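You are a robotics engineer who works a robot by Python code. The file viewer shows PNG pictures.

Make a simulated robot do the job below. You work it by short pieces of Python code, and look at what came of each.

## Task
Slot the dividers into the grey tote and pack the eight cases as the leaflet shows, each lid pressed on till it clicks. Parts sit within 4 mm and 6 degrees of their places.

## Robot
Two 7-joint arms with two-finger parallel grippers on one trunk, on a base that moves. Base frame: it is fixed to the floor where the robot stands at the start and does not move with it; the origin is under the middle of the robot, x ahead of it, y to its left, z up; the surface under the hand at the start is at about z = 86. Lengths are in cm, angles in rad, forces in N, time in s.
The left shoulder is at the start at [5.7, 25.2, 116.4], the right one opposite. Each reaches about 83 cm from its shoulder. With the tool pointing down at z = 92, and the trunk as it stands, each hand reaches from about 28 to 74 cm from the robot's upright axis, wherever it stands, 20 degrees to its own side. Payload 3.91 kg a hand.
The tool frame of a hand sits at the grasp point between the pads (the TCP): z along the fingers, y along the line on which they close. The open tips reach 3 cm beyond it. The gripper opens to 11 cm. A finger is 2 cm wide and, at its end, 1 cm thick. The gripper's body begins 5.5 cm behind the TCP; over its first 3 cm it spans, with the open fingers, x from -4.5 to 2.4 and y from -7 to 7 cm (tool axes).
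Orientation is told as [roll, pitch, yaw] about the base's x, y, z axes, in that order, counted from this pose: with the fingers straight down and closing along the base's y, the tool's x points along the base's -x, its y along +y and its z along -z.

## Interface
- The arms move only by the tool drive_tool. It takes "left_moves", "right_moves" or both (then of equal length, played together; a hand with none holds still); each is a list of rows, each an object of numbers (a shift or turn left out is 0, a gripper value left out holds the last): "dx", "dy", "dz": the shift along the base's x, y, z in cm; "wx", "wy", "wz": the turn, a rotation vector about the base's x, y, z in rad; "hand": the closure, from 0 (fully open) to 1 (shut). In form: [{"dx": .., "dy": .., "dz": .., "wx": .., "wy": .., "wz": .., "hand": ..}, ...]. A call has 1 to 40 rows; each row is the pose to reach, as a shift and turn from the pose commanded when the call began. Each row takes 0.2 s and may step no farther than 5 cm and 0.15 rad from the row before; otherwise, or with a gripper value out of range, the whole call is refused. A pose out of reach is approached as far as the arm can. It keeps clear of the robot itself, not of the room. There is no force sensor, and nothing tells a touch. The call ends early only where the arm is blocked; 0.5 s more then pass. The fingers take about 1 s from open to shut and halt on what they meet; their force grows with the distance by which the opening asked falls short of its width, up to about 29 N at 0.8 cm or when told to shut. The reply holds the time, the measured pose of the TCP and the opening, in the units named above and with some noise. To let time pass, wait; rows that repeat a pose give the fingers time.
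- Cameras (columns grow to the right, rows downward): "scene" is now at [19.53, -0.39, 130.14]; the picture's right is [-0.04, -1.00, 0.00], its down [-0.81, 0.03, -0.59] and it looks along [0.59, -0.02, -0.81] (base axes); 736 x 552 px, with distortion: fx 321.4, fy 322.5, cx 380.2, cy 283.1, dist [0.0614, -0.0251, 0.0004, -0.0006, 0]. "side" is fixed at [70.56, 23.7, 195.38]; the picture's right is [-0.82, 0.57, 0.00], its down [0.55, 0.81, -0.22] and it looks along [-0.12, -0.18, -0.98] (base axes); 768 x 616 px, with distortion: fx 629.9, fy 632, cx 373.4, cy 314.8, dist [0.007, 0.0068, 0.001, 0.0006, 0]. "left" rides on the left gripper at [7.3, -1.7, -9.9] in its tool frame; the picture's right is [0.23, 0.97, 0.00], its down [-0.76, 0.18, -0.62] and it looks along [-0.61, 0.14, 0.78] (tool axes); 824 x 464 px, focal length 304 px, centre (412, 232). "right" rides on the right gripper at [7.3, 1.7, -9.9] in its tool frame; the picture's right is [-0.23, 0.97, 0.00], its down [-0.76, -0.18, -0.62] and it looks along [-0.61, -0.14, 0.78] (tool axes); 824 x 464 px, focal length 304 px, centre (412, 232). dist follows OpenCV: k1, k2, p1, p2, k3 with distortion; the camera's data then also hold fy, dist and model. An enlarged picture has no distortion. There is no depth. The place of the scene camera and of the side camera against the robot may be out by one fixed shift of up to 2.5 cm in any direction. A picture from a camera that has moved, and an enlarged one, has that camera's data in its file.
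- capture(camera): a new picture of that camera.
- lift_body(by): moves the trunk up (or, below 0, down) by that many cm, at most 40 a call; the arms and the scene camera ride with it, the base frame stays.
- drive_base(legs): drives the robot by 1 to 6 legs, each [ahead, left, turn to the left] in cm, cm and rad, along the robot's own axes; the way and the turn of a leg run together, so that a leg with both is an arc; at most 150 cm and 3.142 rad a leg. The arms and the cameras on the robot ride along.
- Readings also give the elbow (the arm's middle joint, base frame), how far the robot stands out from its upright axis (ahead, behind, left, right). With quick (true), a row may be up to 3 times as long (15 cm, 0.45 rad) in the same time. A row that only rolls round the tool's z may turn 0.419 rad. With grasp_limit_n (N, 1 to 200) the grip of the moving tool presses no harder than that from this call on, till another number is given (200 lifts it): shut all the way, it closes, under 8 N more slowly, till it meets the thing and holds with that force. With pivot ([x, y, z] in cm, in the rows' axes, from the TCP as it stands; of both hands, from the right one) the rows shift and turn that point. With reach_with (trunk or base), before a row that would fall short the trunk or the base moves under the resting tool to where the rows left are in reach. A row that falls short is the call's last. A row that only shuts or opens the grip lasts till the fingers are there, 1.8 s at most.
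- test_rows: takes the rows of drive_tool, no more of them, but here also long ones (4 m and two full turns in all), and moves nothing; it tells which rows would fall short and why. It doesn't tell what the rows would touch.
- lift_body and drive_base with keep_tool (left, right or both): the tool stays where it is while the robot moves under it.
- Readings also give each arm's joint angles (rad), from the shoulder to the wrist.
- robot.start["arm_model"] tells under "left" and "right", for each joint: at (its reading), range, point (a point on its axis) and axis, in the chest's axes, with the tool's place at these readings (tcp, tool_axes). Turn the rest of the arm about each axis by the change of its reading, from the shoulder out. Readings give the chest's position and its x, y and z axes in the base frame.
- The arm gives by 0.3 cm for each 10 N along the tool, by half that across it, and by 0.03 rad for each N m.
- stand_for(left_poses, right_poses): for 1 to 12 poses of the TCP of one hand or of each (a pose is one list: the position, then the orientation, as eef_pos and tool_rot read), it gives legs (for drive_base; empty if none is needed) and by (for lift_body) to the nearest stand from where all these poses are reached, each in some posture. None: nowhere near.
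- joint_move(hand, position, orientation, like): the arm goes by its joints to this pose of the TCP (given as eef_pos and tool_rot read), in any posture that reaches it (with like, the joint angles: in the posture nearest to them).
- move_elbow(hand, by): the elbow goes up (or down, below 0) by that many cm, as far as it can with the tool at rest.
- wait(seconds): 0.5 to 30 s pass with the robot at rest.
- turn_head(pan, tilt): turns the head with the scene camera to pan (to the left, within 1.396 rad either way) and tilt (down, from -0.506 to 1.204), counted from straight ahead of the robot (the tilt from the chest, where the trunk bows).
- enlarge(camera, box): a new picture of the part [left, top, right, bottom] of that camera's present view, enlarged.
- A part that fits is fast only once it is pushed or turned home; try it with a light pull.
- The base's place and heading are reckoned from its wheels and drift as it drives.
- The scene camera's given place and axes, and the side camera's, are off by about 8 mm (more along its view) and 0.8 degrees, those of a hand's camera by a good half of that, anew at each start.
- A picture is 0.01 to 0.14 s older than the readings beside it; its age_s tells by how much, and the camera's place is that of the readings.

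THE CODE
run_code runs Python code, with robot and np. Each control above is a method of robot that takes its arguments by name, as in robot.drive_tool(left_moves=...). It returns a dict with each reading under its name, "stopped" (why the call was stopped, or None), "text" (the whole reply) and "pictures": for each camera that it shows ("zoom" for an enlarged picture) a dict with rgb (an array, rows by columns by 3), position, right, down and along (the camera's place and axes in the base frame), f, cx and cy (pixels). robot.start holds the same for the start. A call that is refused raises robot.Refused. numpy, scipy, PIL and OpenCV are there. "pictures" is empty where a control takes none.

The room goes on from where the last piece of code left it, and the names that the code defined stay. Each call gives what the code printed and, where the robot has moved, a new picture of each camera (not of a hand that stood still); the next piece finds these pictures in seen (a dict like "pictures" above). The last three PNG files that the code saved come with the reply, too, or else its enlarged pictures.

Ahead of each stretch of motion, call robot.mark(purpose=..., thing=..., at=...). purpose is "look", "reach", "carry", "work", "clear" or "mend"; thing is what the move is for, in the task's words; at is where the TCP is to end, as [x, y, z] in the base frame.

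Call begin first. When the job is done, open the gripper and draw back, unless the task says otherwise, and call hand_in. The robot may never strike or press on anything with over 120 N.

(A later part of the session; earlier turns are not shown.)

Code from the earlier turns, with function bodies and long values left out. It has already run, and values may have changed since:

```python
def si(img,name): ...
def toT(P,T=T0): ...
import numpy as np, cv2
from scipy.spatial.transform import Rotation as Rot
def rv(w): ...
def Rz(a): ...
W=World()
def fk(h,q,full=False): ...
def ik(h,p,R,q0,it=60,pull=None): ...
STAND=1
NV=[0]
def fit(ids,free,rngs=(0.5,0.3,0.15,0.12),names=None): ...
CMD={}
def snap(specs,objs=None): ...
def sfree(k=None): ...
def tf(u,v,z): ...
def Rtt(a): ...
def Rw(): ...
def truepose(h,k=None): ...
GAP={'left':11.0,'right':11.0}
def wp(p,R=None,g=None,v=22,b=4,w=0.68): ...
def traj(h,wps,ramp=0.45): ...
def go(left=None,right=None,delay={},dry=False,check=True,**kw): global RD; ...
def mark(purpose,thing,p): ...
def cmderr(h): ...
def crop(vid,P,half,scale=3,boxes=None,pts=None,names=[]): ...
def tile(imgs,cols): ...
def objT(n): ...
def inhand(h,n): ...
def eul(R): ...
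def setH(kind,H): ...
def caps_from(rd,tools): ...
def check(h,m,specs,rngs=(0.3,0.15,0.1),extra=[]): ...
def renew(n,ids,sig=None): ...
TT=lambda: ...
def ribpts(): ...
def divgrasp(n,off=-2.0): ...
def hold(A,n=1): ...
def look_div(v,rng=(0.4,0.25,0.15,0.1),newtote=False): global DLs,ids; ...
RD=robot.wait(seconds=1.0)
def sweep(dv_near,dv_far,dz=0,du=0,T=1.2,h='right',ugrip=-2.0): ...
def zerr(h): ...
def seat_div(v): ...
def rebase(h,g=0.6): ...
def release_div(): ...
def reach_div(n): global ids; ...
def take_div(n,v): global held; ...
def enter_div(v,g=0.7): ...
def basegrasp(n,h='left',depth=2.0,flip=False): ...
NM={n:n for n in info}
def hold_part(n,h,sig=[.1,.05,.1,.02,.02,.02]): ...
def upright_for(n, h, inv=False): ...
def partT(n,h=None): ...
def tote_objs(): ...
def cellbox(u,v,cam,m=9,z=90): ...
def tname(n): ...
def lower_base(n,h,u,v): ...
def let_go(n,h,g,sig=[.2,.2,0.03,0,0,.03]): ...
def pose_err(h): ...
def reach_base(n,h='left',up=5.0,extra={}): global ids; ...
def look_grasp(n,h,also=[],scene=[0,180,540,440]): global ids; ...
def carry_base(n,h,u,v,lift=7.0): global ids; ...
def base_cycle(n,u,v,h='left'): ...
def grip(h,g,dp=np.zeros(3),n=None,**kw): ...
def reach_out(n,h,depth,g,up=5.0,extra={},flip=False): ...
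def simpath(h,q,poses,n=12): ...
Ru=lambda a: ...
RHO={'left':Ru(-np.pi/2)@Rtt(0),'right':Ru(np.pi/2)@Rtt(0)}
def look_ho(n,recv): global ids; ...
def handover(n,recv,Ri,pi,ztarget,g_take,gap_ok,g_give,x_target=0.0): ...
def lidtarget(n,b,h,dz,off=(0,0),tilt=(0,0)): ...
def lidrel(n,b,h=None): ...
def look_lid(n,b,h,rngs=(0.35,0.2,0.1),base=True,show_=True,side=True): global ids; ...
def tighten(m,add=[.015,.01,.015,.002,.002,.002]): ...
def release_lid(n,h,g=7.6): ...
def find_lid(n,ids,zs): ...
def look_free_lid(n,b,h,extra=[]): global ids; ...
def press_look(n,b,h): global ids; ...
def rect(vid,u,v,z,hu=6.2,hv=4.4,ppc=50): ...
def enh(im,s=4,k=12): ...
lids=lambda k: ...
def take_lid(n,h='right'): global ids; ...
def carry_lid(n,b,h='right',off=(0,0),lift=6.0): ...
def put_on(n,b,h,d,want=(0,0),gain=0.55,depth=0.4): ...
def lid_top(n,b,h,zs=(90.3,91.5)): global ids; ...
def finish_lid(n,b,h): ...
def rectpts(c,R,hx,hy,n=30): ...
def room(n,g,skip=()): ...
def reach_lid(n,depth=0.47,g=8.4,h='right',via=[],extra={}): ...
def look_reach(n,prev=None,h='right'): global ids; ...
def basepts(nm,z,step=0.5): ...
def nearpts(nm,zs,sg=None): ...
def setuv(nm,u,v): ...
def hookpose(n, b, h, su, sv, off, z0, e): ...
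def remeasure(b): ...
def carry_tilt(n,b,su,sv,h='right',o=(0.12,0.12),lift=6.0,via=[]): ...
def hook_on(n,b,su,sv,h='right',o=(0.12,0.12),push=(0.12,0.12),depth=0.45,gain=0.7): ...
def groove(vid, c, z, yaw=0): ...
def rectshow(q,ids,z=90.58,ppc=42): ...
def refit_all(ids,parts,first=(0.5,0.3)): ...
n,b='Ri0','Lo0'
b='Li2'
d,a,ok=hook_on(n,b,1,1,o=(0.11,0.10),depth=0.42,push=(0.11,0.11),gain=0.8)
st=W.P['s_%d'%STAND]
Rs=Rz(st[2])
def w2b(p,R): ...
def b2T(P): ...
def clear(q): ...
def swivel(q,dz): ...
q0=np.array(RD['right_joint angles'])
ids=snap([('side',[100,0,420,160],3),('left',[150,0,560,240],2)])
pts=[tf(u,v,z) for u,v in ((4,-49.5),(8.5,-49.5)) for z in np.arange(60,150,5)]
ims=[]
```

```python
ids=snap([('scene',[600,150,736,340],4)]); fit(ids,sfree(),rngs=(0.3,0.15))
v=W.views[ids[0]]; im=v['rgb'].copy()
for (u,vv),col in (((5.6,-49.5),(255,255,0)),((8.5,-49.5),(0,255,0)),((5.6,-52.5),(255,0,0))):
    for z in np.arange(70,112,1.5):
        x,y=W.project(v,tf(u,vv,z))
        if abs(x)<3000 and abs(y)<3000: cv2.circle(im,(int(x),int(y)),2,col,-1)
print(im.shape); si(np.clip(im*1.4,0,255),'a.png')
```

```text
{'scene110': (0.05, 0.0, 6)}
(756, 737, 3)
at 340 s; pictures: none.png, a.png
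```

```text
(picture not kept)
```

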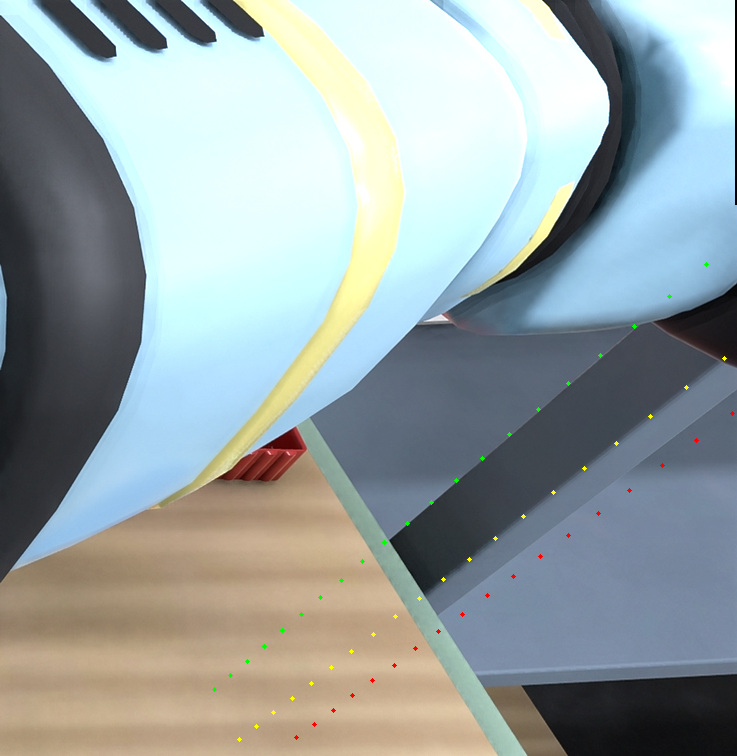

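```python
n,b='Ro2','Li3'
Rg,pg=basegrasp(NM[n],'right',1.4); pg=pg-Rg[:,0]*2.7; pc=CMD['right'][1]; mark('reach',tname(n),pg)
go(right=hold(traj('right',[wp(pc+[0,0,1.4],v=4,b=0.3),wp(pc+[0,0,4.5],v=10,b=2),wp(pg+Rw()@[-2,5,5.5],Rg,1.4,b=2),wp(pg+[0,0,4],v=10,b=1.2),wp(pg+[0,0,2],v=4,b=0.3),wp(pg,v=4)]),1))
pi=look_reach(n,'Ri0'); remeasure(b); print(clear(np.array(RD['right_joint angles'])))
```

```text
right at [ 13.277 -35.323  90.8  ] err [-0.073 -0.085 -0.053] mrad [ 3.2  2.7 -2.8] gap 1.38 q [1.911, 0.979, -1.655, 1.599, 1.525, -1.424, -0.855] elb [-13. -50. 114.]
t 344.4 stopped None chest [14.86, 13.3, 117.25]
{'scene111': (0.32, 0.0, 2003), 'right111': (0.39, 0.01, 344), 'side111': (0.25, 0.01, 1780)}
right true-cmd [-0.183 -0.108 -0.153] [ 2.6  5.  -4.3]
tote moved [ 0.002  0.002 -0.   ]
Ri0 on (array([-5.914, -4.027, 90.572]), array([ -7.5,   6.4, -13.5]))
Ro2 in hand [ 3.139  0.005 -1.579] [ 2.571 -0.17   3.561]
{'scene111': (0.32, 0.0, 2003), 'right111': (0.39, 0.01, 344), 'side111': (0.25, 0.01, 1780)}
Li3 (array([-5.77,  4.03, 87.5 ]), array([-0. ,  0. , -1.9]))
(np.float64(0.4), np.float64(4.3), array([-13., -51., 114.]))
at 344 s; pictures: scene, right, side, none.png
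```

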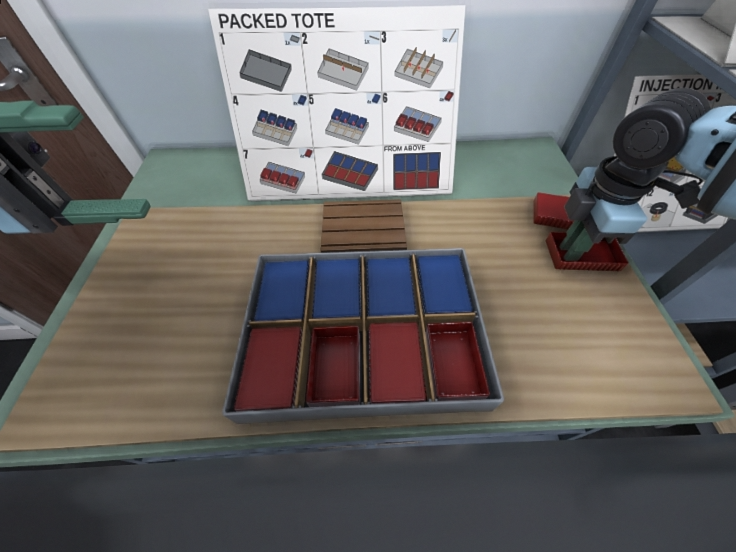

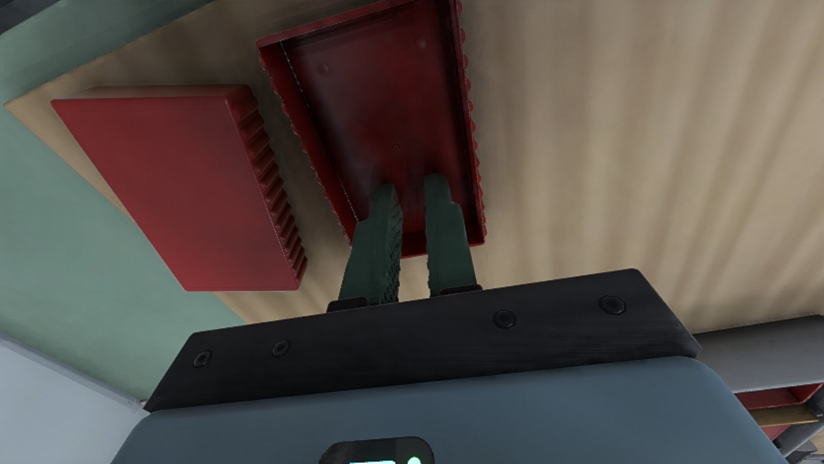

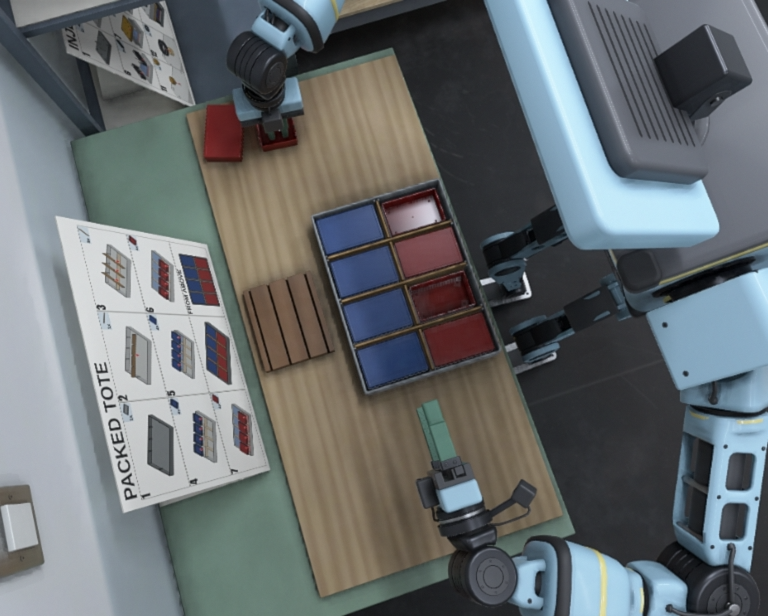

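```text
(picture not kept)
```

```python
grip('right',5.0); assert 4.4<RD['right_finger_gap']<4.75
hold_part(n,'right'); rebase('right',0.5)
xo=W.P['o_'+NM[n]][0]; pc=CMD['right'][1]; Rc=CMD['right'][0]
pr=tf(5+xo,0,112); pl=tf(5,9,112)
AR=traj('right',[wp(pc+[0,0,4],v=10,b=2),wp(pc+Rw()@[-2,7,8],b=3),wp(tf(5+xo,-4,112),RHO['right'],b=2),wp(pr,v=8)])
AL=traj('left',[wp(pl,RHO['left'],8.3,v=14)])
q=np.array(RD['right_joint angles']); cl=[]
for r in AR:
    q=simpath('right',q,[w2b(pc+r[:3],rv(r[3:6])@Rc)],n=2)[0]; cl.append(clear(q)[:2])
print(np.array(cl).T, q)
assert np.array(cl).min()>0.2
mark('carry',tname(n),pr)
go(right=hold(AR,1),left=AL,delay={'left':len(AR)-len(AL)-2})
Ri,pi=look_ho(n,'left')
```

```text
right at [ 13.205 -35.376  90.66 ] err [-0.161 -0.143 -0.187] mrad [ 3.2  2.7 -2.8] gap 4.59 q [1.911, 0.977, -1.655, 1.597, 1.525, -1.424, -0.855] elb [-13. -50. 114.]
t 350.0 stopped None chest [14.86, 13.3, 117.25]
[[ 0.5  0.5  1.6  3.   3.2  3.1  2.9  2.9  2.8  2.8  2.8  2.8  2.9  3.1  3.4  3.9  4.4  5.1  5.9  6.9  7.   6.9]
 [ 4.5  4.6  6.8 10.3 12.4 13.5 14.5 15.6 16.7 17.9 19.1 20.5 21.9 23.4 24.9 26.6 28.4 30.2 32.3 34.7 36.3 37.2]] [ 1.677  0.736 -1.305  1.889  2.701 -0.473  0.264]
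left at [  4.91    9.035 111.83 ] err [-0.09   0.035 -0.17 ] mrad [-5.2 -0.   0.2] gap 8.31 q [1.199, 0.806, -0.7, 1.998, 2.306, -0.787, 0.585] elb [-16.  48. 101.]
right at [  7.572  -0.033 112.1  ] err [ 0.    -0.033  0.1  ] mrad [-4.8 -2.  -4.8] gap 4.59 q [1.536, 0.698, -1.121, 1.892, 2.426, -0.539, 0.483] elb [ -9. -44. 106.]
t 354.9 stopped None chest [14.76, 13.34, 117.33]
{'scene112': (0.28, 0.01, 790), 'right112': (0.43, 0.16, 226), 'left112': (0.34, 0.02, 653), 'side112': (0.22, 0.01, 1407)}
left true-cmd [ 0.086  0.083 -0.225] [-6.6  1.2 -1.8]
right true-cmd [ 0.059  0.006 -0.031] [-2.9 -3.3 -1.4]
giver [ 2.656  0.012  3.619  3.143  0.005 -1.583] in receiver [ 0.001 -0.002  1.587] [ 0.12  -0.151  5.462]
at 355 s; pictures: scene, right, left, side, none.png
```

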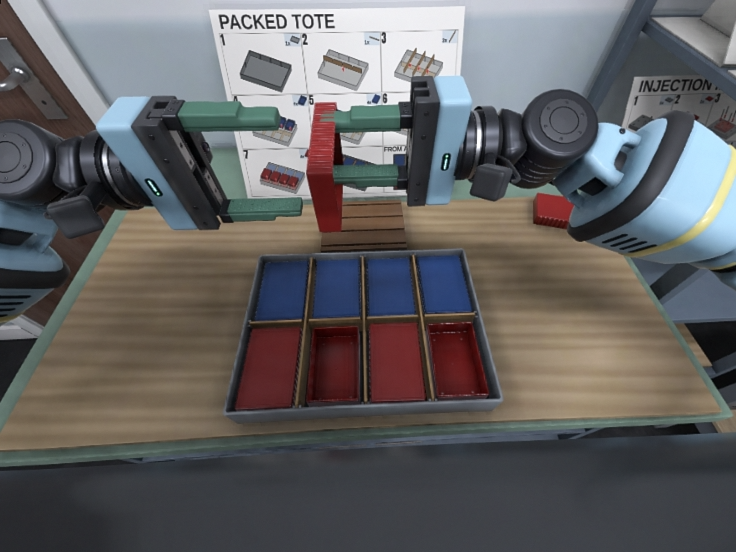

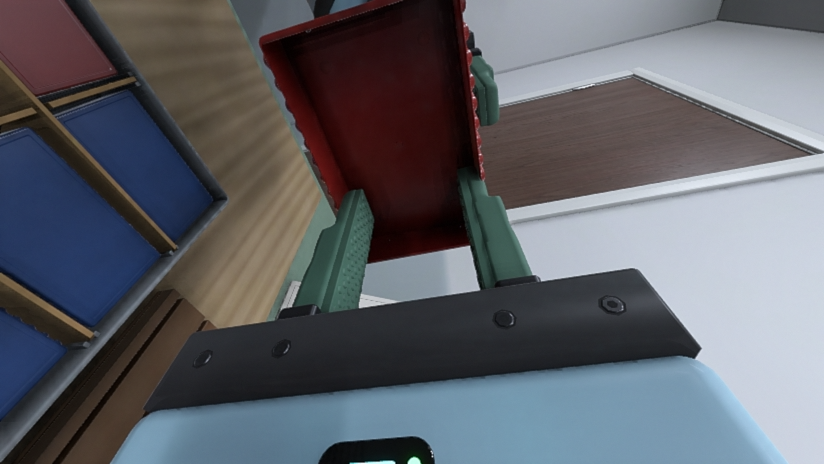

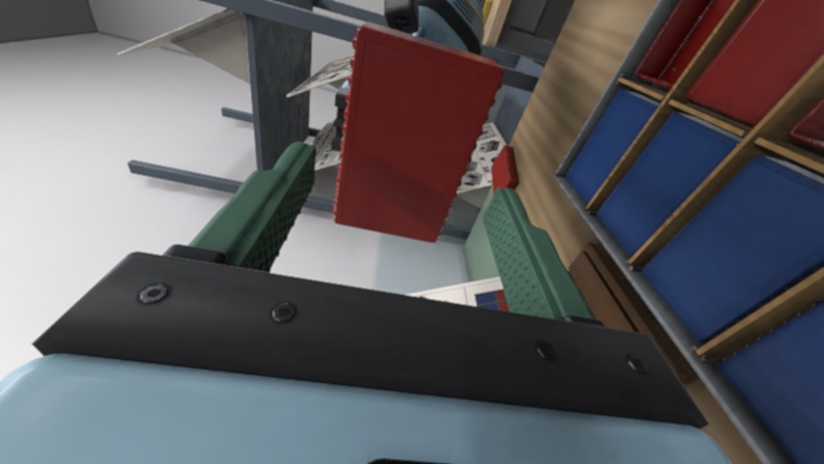

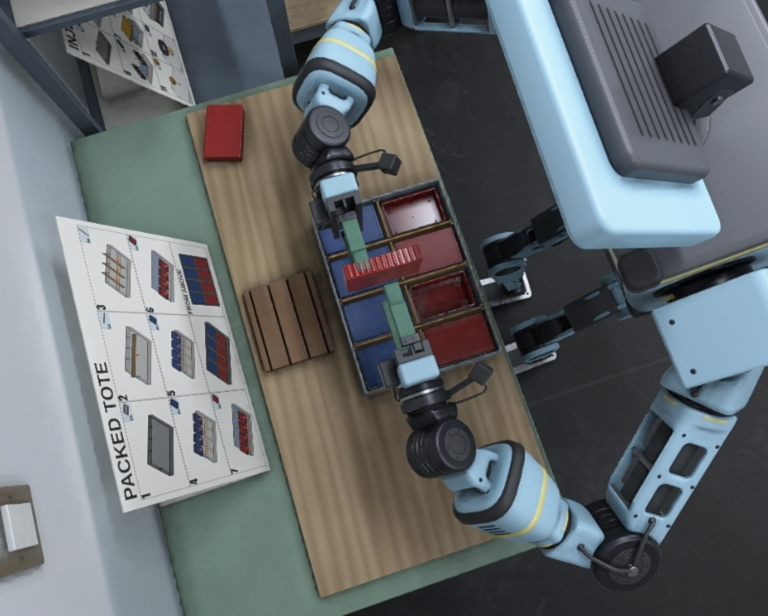

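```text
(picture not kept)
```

```python
handover(n,'left',Ri,pi,2.54,6.1,(6.6,7.1),3.0)
ids=snap([('left',[200,0,650,310],2.5),('scene',[230,60,520,290],4),('side',[300,190,500,400],4)])
k=NV[0]
for h in GAP: W.pr['h_%s%d'%(h,k)][1][:]=[.1]*3+[.002]*3
fit(ids,sfree()+['o_'+NM[n]],rngs=(0.35,0.2,0.1)); print(W.P['o_'+NM[n]]); cmderr('left')
print(room('Ro3',8.4))
```

```text
left at [  4.798   6.121 112.09 ] err [-0.171 -0.04   0.145] mrad [ 0.1 -1.   1.7] gap 8.31 q [1.246, 0.752, -0.759, 2.011, 2.231, -0.728, 0.648] elb [-14.  47. 100.]
t 356.4 stopped None chest [14.78, 13.35, 117.32]
left at [  4.781   6.106 112.09 ] err [-0.187 -0.055  0.151] mrad [5.1 0.1 1.6] gap 6.95 q [1.25, 0.754, -0.763, 2.011, 2.229, -0.728, 0.653] elb [-14.  47. 100.]
t 357.9 stopped None chest [14.78, 13.35, 117.32]
right at [  7.448   0.066 112.07 ] err [-0.17   0.062  0.099] mrad [ 2.5  4.7 -1.6] gap 2.97 q [1.529, 0.696, -1.115, 1.89, 2.429, -0.539, 0.482] elb [ -9. -44. 105.]
t 358.9 stopped None chest [14.78, 13.35, 117.32]
{'left113': (0.39, 0.03, 542), 'scene113': (0.28, 0.01, 786), 'side113': (0.2, 0.01, 1215)}
[-0.055 -0.032  2.551  0.001 -0.004  1.585]
left true-cmd [-0.051  0.027  0.163] [ 1.7  0.3 -0.8]
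{}
at 359 s; pictures: scene, right, left, side, none.png
```

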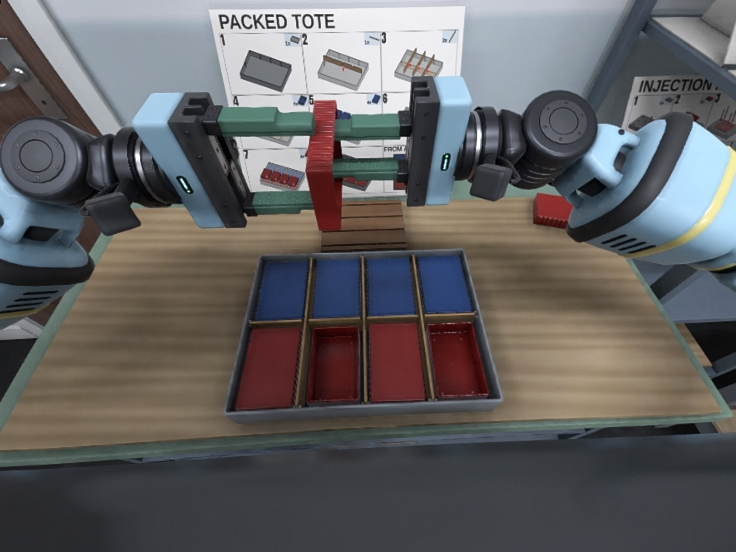

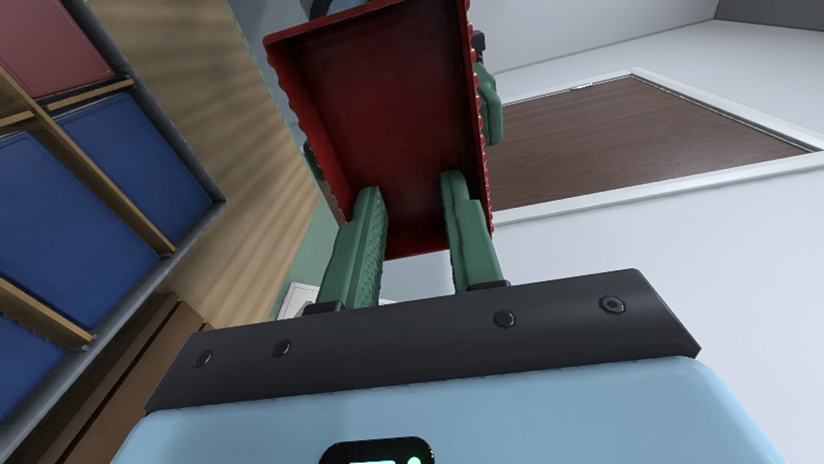

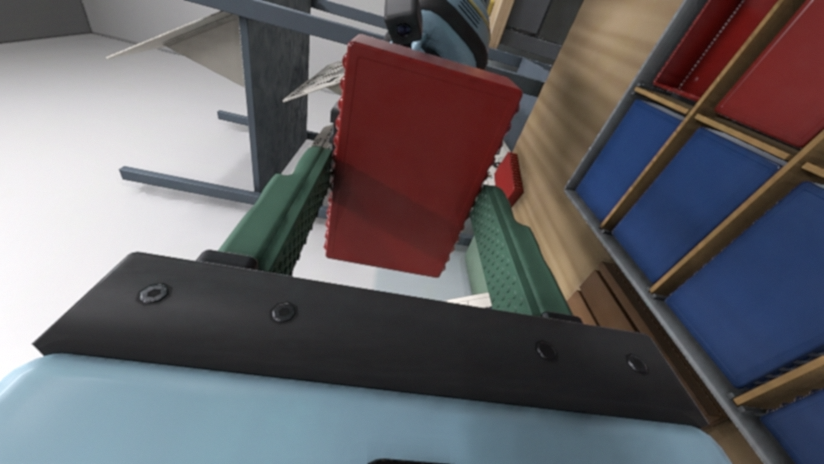

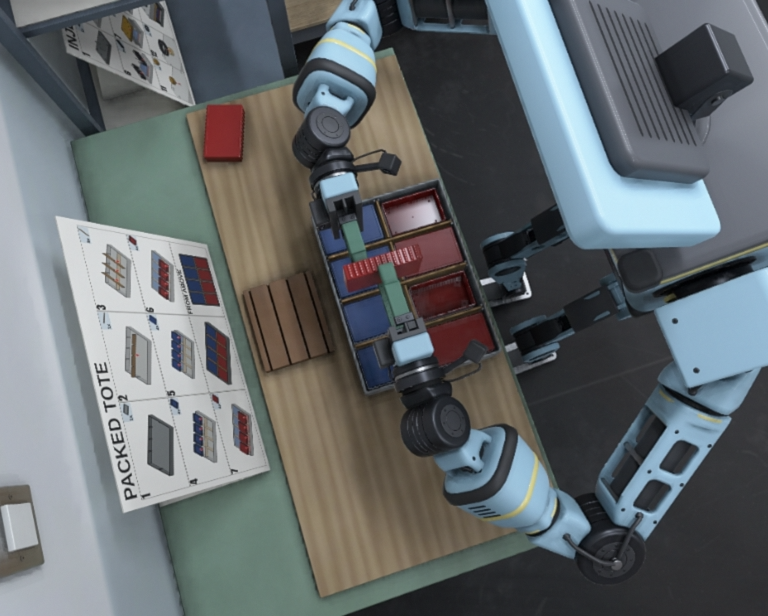

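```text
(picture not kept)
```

```python
tighten(NM[n]); rebase('left',0.5)
Rg,pg=basegrasp(NM['Ro3'],'right',0.42); pg=pg-Rg[:,0]*2.5; pc=CMD['right'][1]; Rc=CMD['right'][0]
AR=hold(traj('right',[wp(pc+Rw()@[0,-4.5,0],v=10,b=1.5),wp(pg+Rw()@[-1.5,4,6],Rg,8.4,b=2),wp(pg+[0,0,3.5],v=10,b=1.2),wp(pg+[0,0,1.6],v=4,b=0.3),wp(pg,v=3)]),1)
q=np.array(RD['right_joint angles']); cl=[]
for r in AR:
    q=simpath('right',q,[w2b(pc+r[:3],rv(r[3:6])@Rc)],n=2)[0]; cl.append(clear(q)[:2])
print(np.array(cl).T, q); assert np.array(cl).min()>0.2
su,sv=1,-1; o=(0.08,0.10)
Rt,pt=hookpose(n,b,'left',su,sv,(su*o[0],sv*o[1]),1.25,0.36); pl=CMD['left'][1]
AL=hold(traj('left',[wp(pl+Rw()@[0,1.5,0],v=6,b=0.7),wp(pt+[0,0,3.5],Rt,b=1.5),wp(pt+[0,0,1.2],v=4,b=0.3),wp(pt,v=3)]),1)
mark('carry',tname(n),lidtarget(n,b,'left',-0.4)[1])
go(right=AR,left=AL,delay={'left':3})
d,a=look_lid(n,b,'left',base=False)
```

```text
[[ 7.9  7.5  6.4  5.3  4.4  3.7  3.2  2.9  2.8  2.9  3.   3.2  3.3  3.4  3.3  3.2  2.7  2.2  1.8  1.7  1.8  1.8  1.8  1.9  1.9]
 [36.2 34.2 31.6 29.4 27.2 25.2 23.3 21.5 19.8 18.1 16.6 15.1 13.7 12.3 11.   9.7  8.   6.3  4.9  4.6  4.6  4.6  4.6  4.6  4.6]] [ 1.846  0.67  -1.477  1.007  1.474 -1.515 -0.93 ]
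left at [-5.706  3.553 96.59 ] err [-0.123 -0.142  0.326] mrad [ 2.7 -7.5 -2.9] gap 6.95 q [1.957, 0.316, -1.574, 2.098, 1.578, -1.628, 1.789] elb [ -2.  33. 116.]
right at [ 23.572 -35.917  91.9  ] err [ 0.114 -0.08   0.106] mrad [-1.9  0.6  1.2] gap 8.35 q [1.838, 0.668, -1.459, 1.005, 1.459, -1.525, -0.932] elb [ -6. -43. 113.]
t 364.1 stopped None chest [14.76, 13.36, 117.37]
{'scene114': (0.24, 0.02, 814), 'left114': (0.39, 0.02, 645), 'side114': (0.24, 0.04, 237)}
left true-cmd [-0.119 -0.159  0.262] [ 2.5 -6.4 -1.7]
in hand [-0.059 -0.021  2.549  0.001 -0.001  1.585]
base (array([-5.77,  4.03, 87.5 ]), array([-0. ,  0. , -1.9])) lid rel (array([-0.006, -0.23 ,  1.515]), array([60. , 29.2,  0.2]))
at 364 s; pictures: scene, right, left, side, none.png, a.png
```

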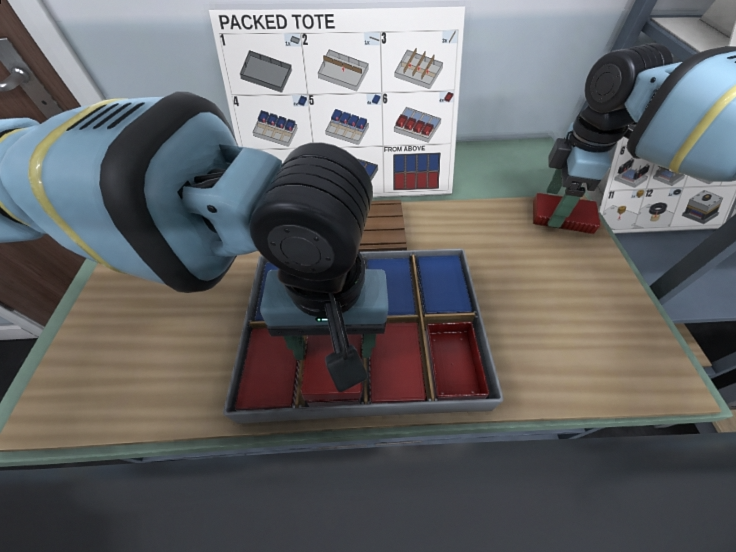

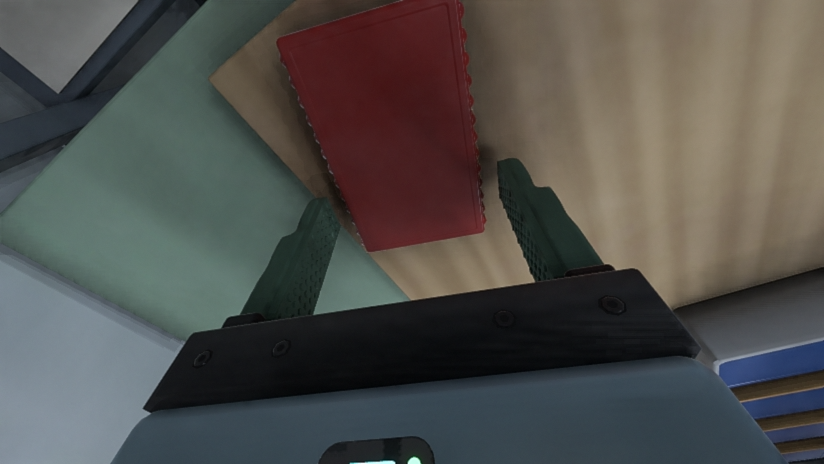

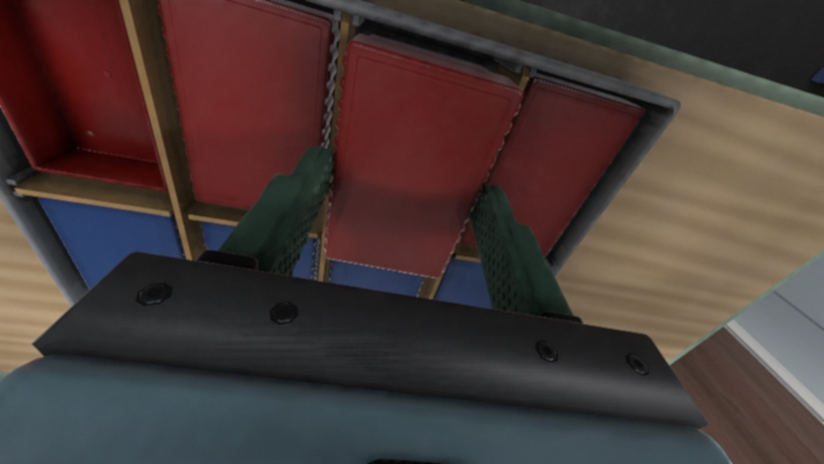

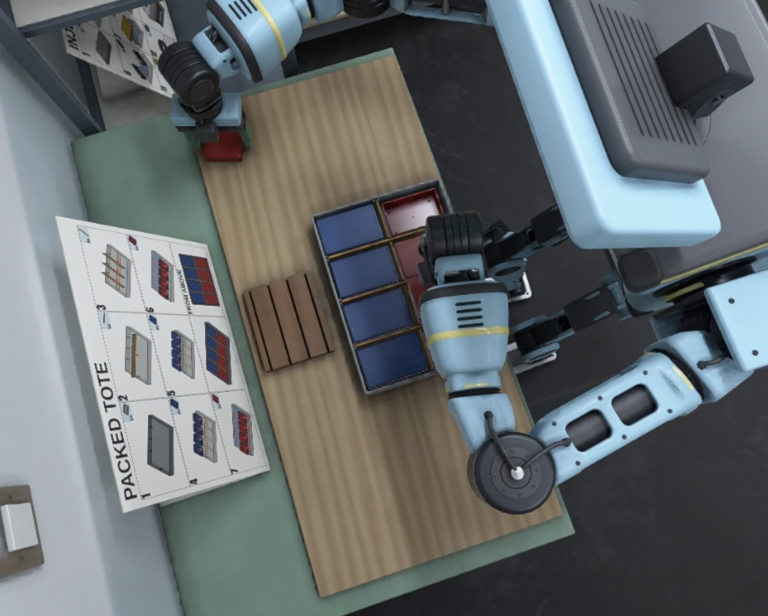

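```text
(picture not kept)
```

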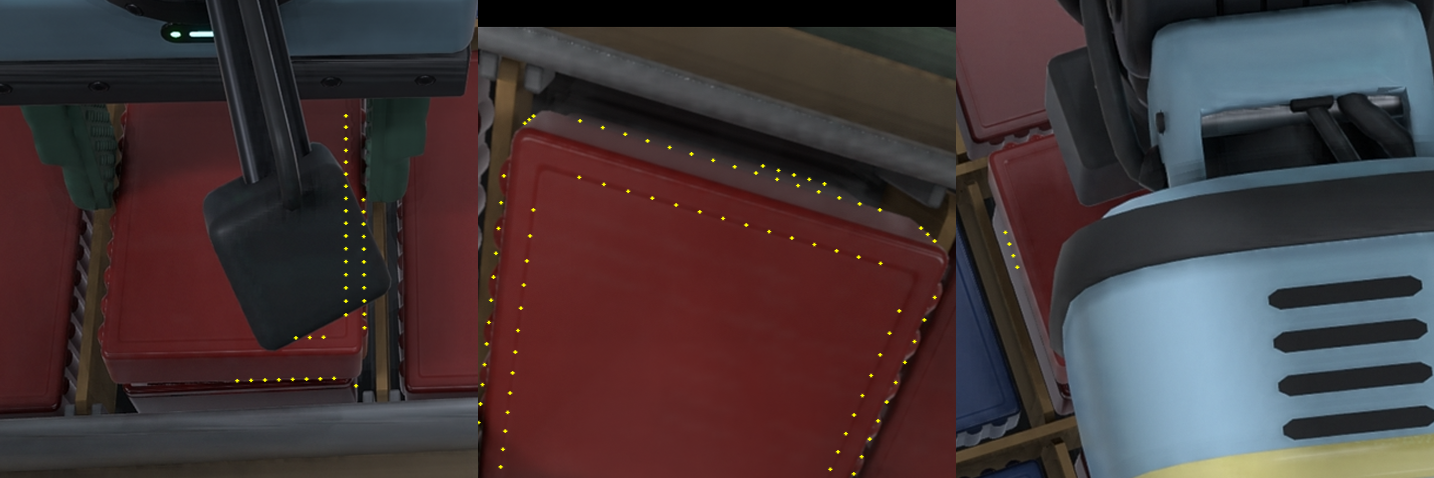

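```python
def hook_on(n,b,su,sv,h='right',o=(0.12,0.12),push=(0.12,0.12),depth=0.45,gain=0.7):
    Rt,pt=truepose(h); Rc,pc=CMD[h]; e=gain*(pt-pc)
    R2,p2=hookpose(n,b,h,su,sv,(su*o[0],sv*o[1]),0.06,0.36)
    R4,p4=hookpose(n,b,h,su,sv,(-su*push[0],-sv*push[1]),0.06,0.36)
    R5,p5=lidtarget(n,b,h,-0.3,off=(-su*push[0],-sv*push[1]))
    go(**{h:hold(traj(h,[wp(p2-e+[0,0,0.95],R2,v=1.5,b=0.1),wp(p2-e,R2,v=1.5,b=0.02),wp(p4-e,R4,v=0.7,b=0.02),wp(p5-e,R5,v=0.8,w=0.09,b=0.02),wp(p5-e-[0,0,depth-0.3],v=1)]),1)})
    d,a=look_lid(n,b,h,base=False,side=False,rngs=(0.35,0.2,0.12))
    ok=d[2]<-0.25 and abs(a[0])<25 and abs(a[1])<18
    if ok: c=partT(b)[0]; setuv(NM[b],c[0]+d[0]+su*0.05,c[1]+d[1]+sv*0.05)
    return d,a,ok
d,a,ok=hook_on(n,b,1,-1,h='left',o=(0.10,0.10),depth=0.45,push=(0.13,0.12),gain=0.85); print(ok)
if ok: print(finish_lid(n,b,'left'))
```

```text
left at [-5.946  4.077 94.32 ] err [-0.083 -0.225 -0.026] mrad [ 4.6 -2.5 -0.1] gap 6.95 q [1.911, 0.367, -1.6, 2.157, 1.477, -1.571, 1.799] elb [ -2.  35. 114.]
t 367.0 stopped None chest [14.76, 13.35, 117.37]
{'scene115': (0.25, 0.02, 846), 'left115': (0.35, 0.09, 587)}
left true-cmd [-0.075 -0.143  0.081] [ 5.4 -2.1  0.1]
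in hand [-0.051 -0.024  2.508 -0.003 -0.002  1.585]
base (array([-5.77,  4.03, 87.5 ]), array([-0. ,  0. , -1.9])) lid rel (array([-0.093,  0.133, -0.551]), array([ 4.6, -6.2, -0.3]))
True
left at [-5.958  4.083 94.37 ] err [-0.044 -0.119 -0.029] mrad [ 0.8 -1.  -0.2] gap 7.68 q [1.911, 0.367, -1.599, 2.157, 1.478, -1.571, 1.799] elb [ -2.  35. 114.]
t 368.0 stopped None chest [14.76, 13.35, 117.37]
{'scene116': (0.24, 0.03, 819), 'left116': (0.37, 0.07, 449)}
{'scene116': (0.24, 0.03, 839), 'left116': (0.37, 0.03, 660)}
Ro2 top [-5.9    4.175 90.922] [  6.2 -25.8  -3.6] tip z 91.47 give 0.07
left at [-6.087  4.129 93.57 ] err [-0.186 -0.047  1.   ] mrad [-1.1 -6.   1.8] gap 0.03 q [1.894, 0.365, -1.613, 2.152, 1.45, -1.562, 1.798] elb [ -3.  35. 113.]
t 371.4 stopped None chest [14.8, 13.33, 117.33]
{'scene117': (0.22, 0.01, 798), 'left117': (0.38, 0.08, 396)}
{'scene117': (0.21, 0.01, 811), 'left117': (0.34, 0.05, 503)}
Ro2 top [-5.905  4.139 90.587] [17.8  0.9 -5.6] tip z 90.563 give 0.99
True
at 371 s; pictures: scene, left, side, a.png, none.png
```

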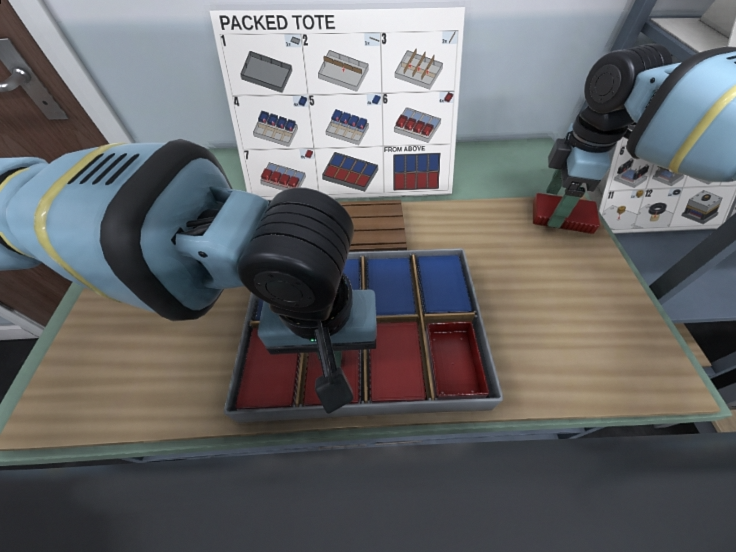

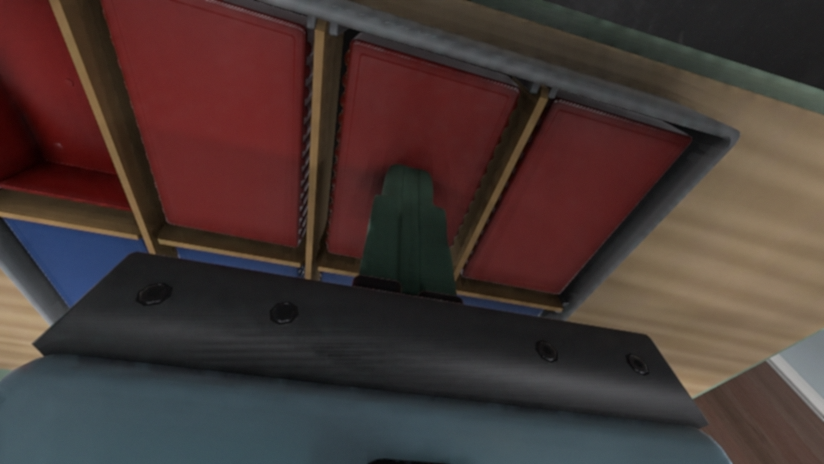

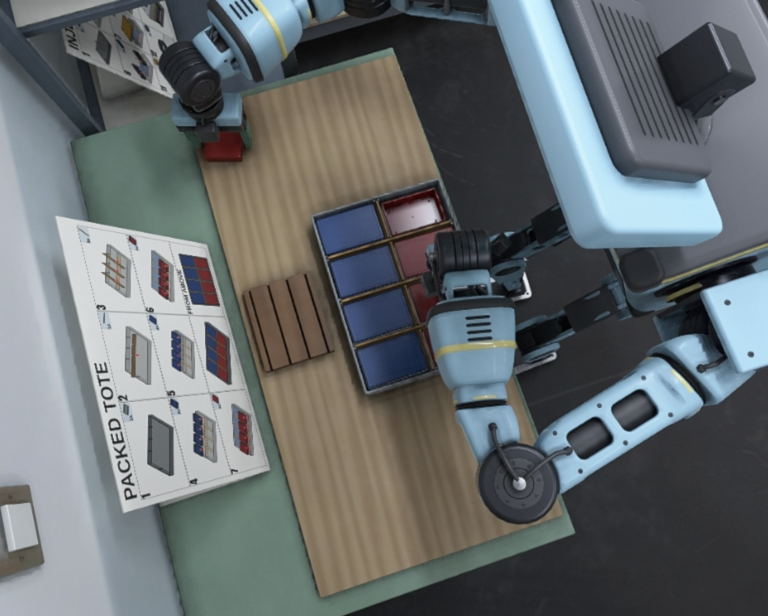

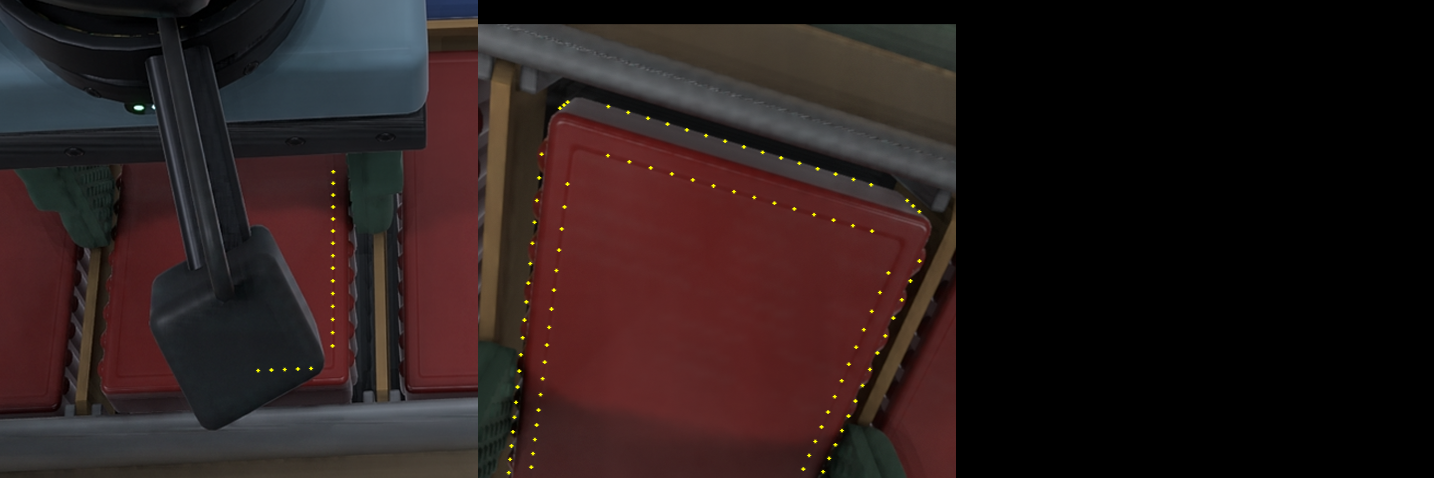

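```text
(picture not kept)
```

```python
pc=CMD['left'][1]; pw=tf(-3,28,106); mark('clear',tname(n),pw)
go(left=[wp(pc+[0,0,1.4],v=4,b=0.3),wp(pc+[0,0,6],v=10,b=3),wp(pw,None,11.0)])
n,b='Ro3','Lo0'
pi=look_reach(n,'Ro2'); remeasure(b)
si(tile([crop(ids[1],CMD['right'][1]+CMD['right'][0][:,0]*2.5-[0,0,2.5],7,3,names=[NM[n]]),crop(ids[0],CMD['right'][1]+CMD['right'][0][:,0]*2.5-[0,0,2.5],7,3,names=[NM[n]])],2),'a.png')
```

```text
left at [ -3.054  27.802 106.   ] err [-0.054 -0.198  0.   ] mrad [-0.2 -2.  -1.2] gap 10.99 q [2.089, 1.124, -1.365, 2.271, 1.789, -1.77, 1.176] elb [-18.  54. 118.]
t 374.6 stopped None chest [14.94, 13.32, 117.01]
{'scene118': (0.3, 0.0, 2010), 'right118': (0.25, 0.0, 283), 'side118': (0.25, 0.01, 1813)}
right true-cmd [ 0.124 -0.102  0.067] [-3.9  2.2 -0.3]
tote moved [-0.001 -0.     0.   ]
Ro2 on (array([-5.894,  4.118, 90.554]), array([ 6.6,  3.6, -5.2]))
Ro3 in hand [ 0.004  0.001 -1.573] [2.42  0.027 2.657]
{'scene118': (0.3, 0.0, 2010), 'right118': (0.25, 0.0, 283), 'side118': (0.25, 0.01, 1813)}
Lo0 (array([ -5.82 , -12.068,  87.5  ]), array([-0. ,  0. , -0.7]))
at 375 s; pictures: scene, left, side, none.png, a.png
```

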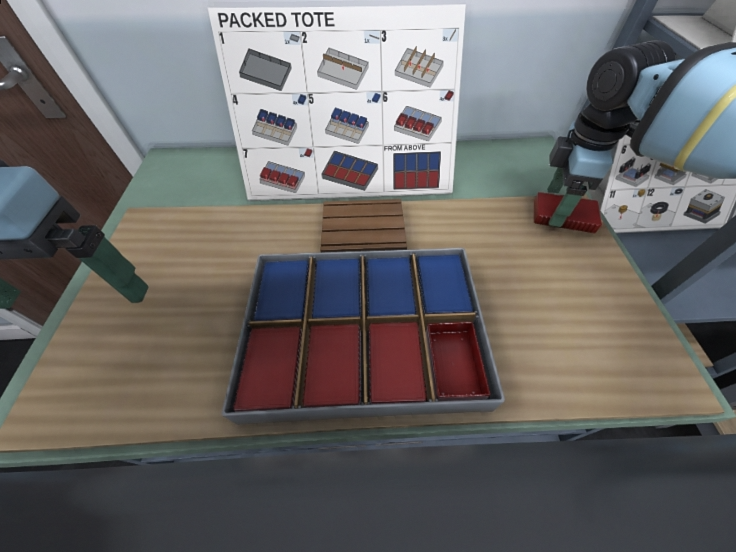

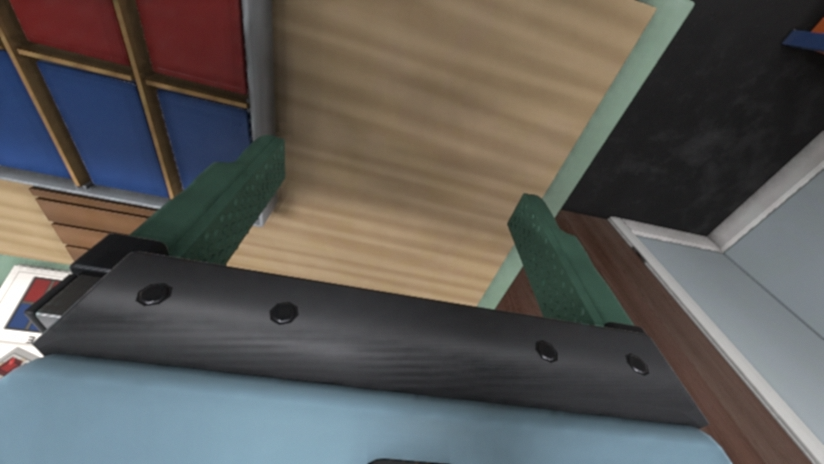

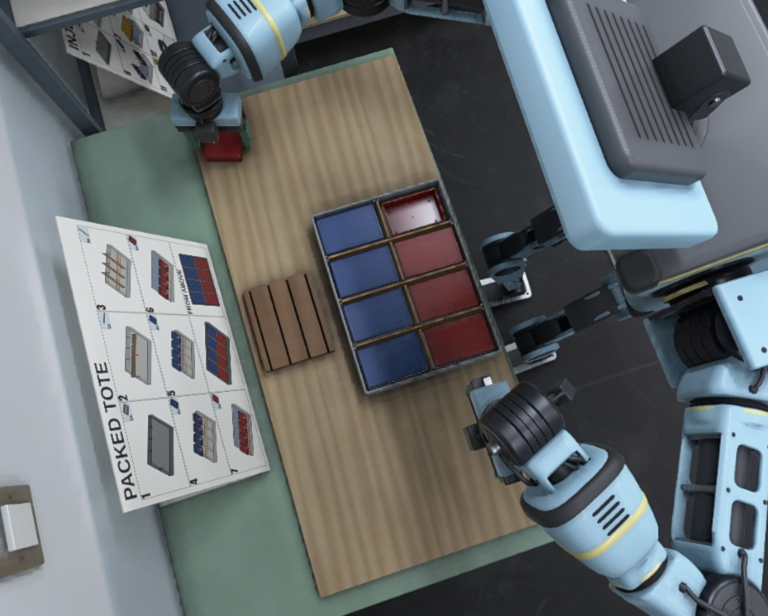

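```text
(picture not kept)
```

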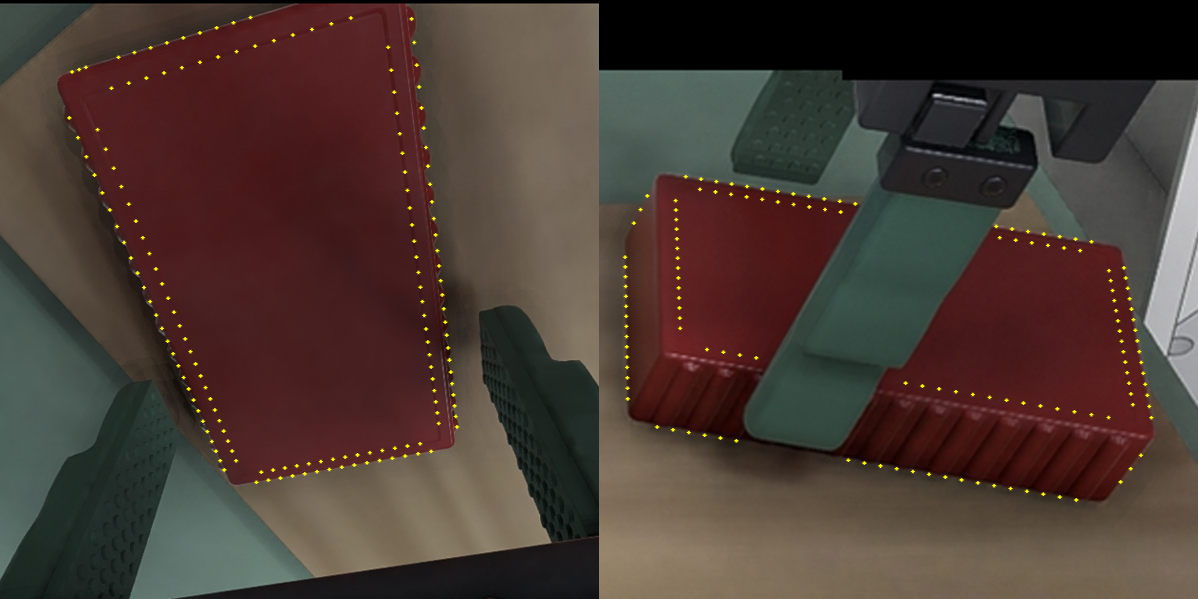

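```python
h='right'; mark('reach',tname(n),CMD[h][1]-[0,0,0.13])
grip(h,6.1,dp=np.array([0,0,-0.13])); assert 6.8<RD[h+'_finger_gap']<7.1
ids=snap([(h,[200,0,650,310],2.5),('scene',[440,150,736,400],3)]); NM[n]=renew(NM[n],ids,[.4,.4,.02,.01,.01,.05])
fit(ids,sfree()+['o_'+NM[n]],rngs=(0.4,0.2,0.1)); cmderr(h)
Ri,pi=inhand(h,NM[n]); print('in hand',eul(Ri),pi)
hold_part(n,h,[.03,.02,.04,.006,.006,.006]); rebase(h,0.5)
# clearance along the carry
su,sv=1,1; o=(0.11,0.09)
Rt,pt=hookpose(n,b,h,su,sv,(su*o[0],sv*o[1]),1.25,0.36); pc=CMD[h][1]; Rc=CMD[h][0]
AR=hold(traj(h,[wp(pc+[0,0,4],v=10,b=2),wp(pc+Rw()@[-3,7,7],b=3),wp(pt+[0,0,3.5],Rt,b=1.5),wp(pt+[0,0,1.2],v=4,b=0.3),wp(pt,v=3)]),1)
q=np.array(RD['right_joint angles']); cl=[]
for r in AR:
    q=simpath('right',q,[w2b(pc+r[:3],rv(r[3:6])@Rc)],n=2)[0]; cl.append(clear(q)[:2])
print(np.array(cl).T,toT(pt,TT()))
```

```text
right at [ 23.499 -36.018  91.97 ] err [ 0.058 -0.17   0.312] mrad [-3.8  1.2  1.2] gap 6.93 q [1.864, 0.674, -1.494, 1.014, 1.484, -1.517, -0.927] elb [ -6. -43. 113.]
t 375.6 stopped None chest [14.92, 13.34, 117.01]
{'right119': (0.24, 0.0, 253), 'scene119': (0.2, 0.0, 424)}
right true-cmd [ 0.071 -0.087  0.231] [-4.4  2.5 -0.5]
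in hand [ 0.009  0.008 -1.573] [2.429 0.045 2.681]
[[ 1.7  1.7  2.4  3.6  4.3  4.8  5.3  5.8  6.1  6.2  6.   5.9  6.   6.1  6.1  6.1  6.1  6.1  6.1]
 [ 4.6  4.7  7.2 10.9 14.2 16.7 19.4 22.1 25.  28.2 31.5 34.9 38.  39.6 39.7 39.7 39.7 39.7 39.7]] [ -3.089 -11.743  96.283]
at 376 s; pictures: scene, right, side, none.png
```

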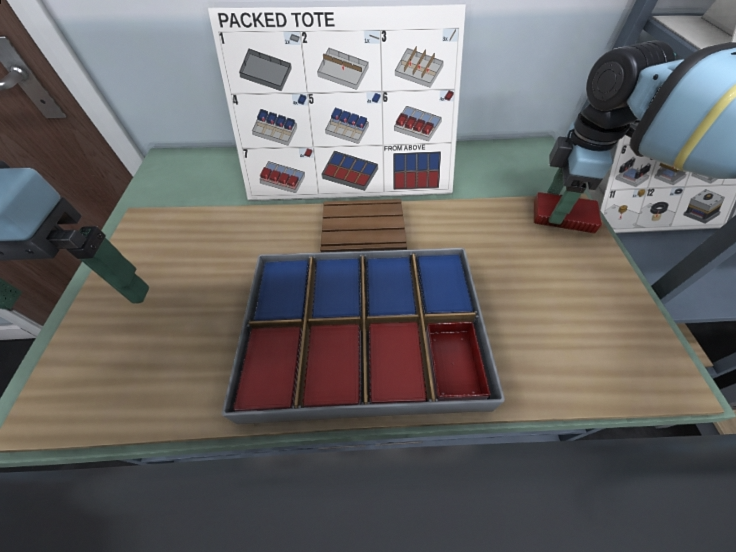

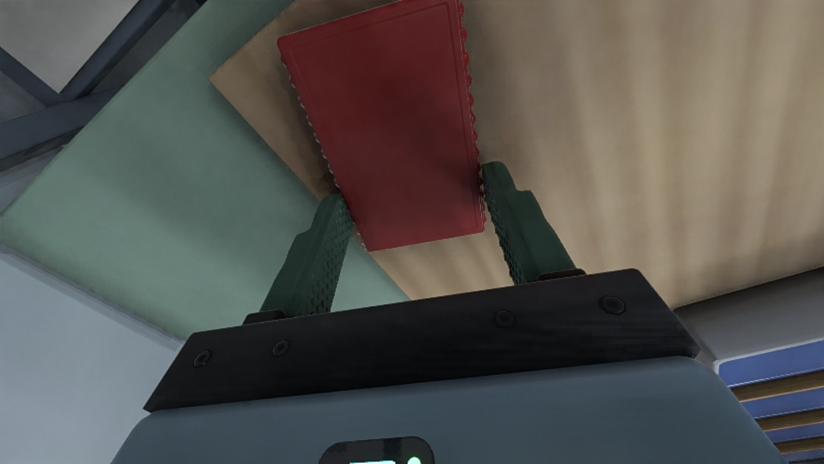

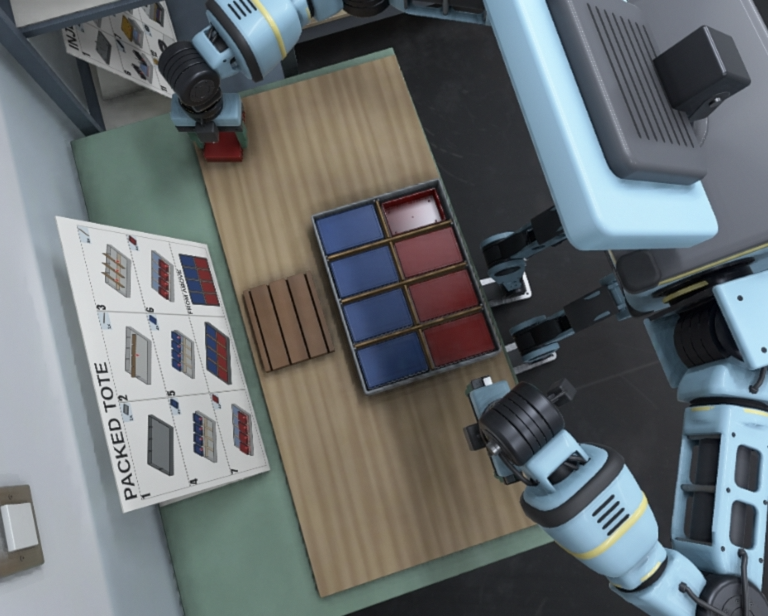

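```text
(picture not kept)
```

```python
mark('carry',tname(n),lidtarget(n,b,h,-0.4)[1])
go(right=[wp(pc+[0,0,1.4],v=4)])
ids=snap([(h,[200,0,650,310],2.5),('scene',[440,150,736,400],3)]); fit(ids,sfree()+['o_'+NM[n]],rngs=(0.3,0.15,0.1)); print(W.P['o_'+NM[n]],RD['right_finger_gap'])
if RD['right_finger_gap']>6.85 and W.P['o_'+NM[n]][2]<2.76:
    Rt,pt=hookpose(n,b,h,su,sv,(su*o[0],sv*o[1]),1.3,0.36)
    go(right=hold(traj(h,[wp(pc+[0,0,4],v=10,b=2),wp(pc+Rw()@[-3,7,7],b=3,v=18),wp(pt+[0,0,3.5],Rt,b=1.5,v=18),wp(pt+[0,0,1.2],v=4,b=0.3),wp(pt,v=3)]),1))
    d,a=look_lid(n,b,h,base=False)
```

```text
right at [ 23.429 -35.924  93.25 ] err [-0.048 -0.032  0.076] mrad [ 0.3 -0.7  1.4] gap 6.93 q [1.881, 0.682, -1.484, 1.031, 1.485, -1.543, -0.92] elb [ -6. -43. 114.]
t 376.5 stopped None chest [14.94, 13.32, 117.01]
{'right120': (0.24, 0.0, 254), 'scene120': (0.21, 0.0, 427)}
[ 2.428  0.035  2.685  0.01   0.009 -1.573] 6.93
right at [ -3.049 -11.919  96.29 ] err [ 0.039 -0.136 -0.047] mrad [ 1.1 -0.2  0.3] gap 6.93 q [1.89, 0.618, -1.496, 2.187, 1.557, -1.676, 1.576] elb [ -5. -41. 114.]
t 380.4 stopped None chest [14.86, 13.28, 117.17]
{'scene121': (0.38, 0.02, 1457), 'right121': (0.41, 0.03, 611), 'side121': (0.15, 0.0, 384)}
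right true-cmd [ 0.032 -0.073 -0.032] [ 2.4 -0.1 -1. ]
in hand [ 2.424  0.012  2.637  0.007  0.009 -1.572]
base (array([ -5.82 , -12.068,  87.5  ]), array([-0. ,  0. , -0.7])) lid rel (array([0.142, 0.008, 1.317]), array([-52.6,  38.5,  -3.1]))
at 380 s; pictures: scene, right, side, none.png, a.png
```

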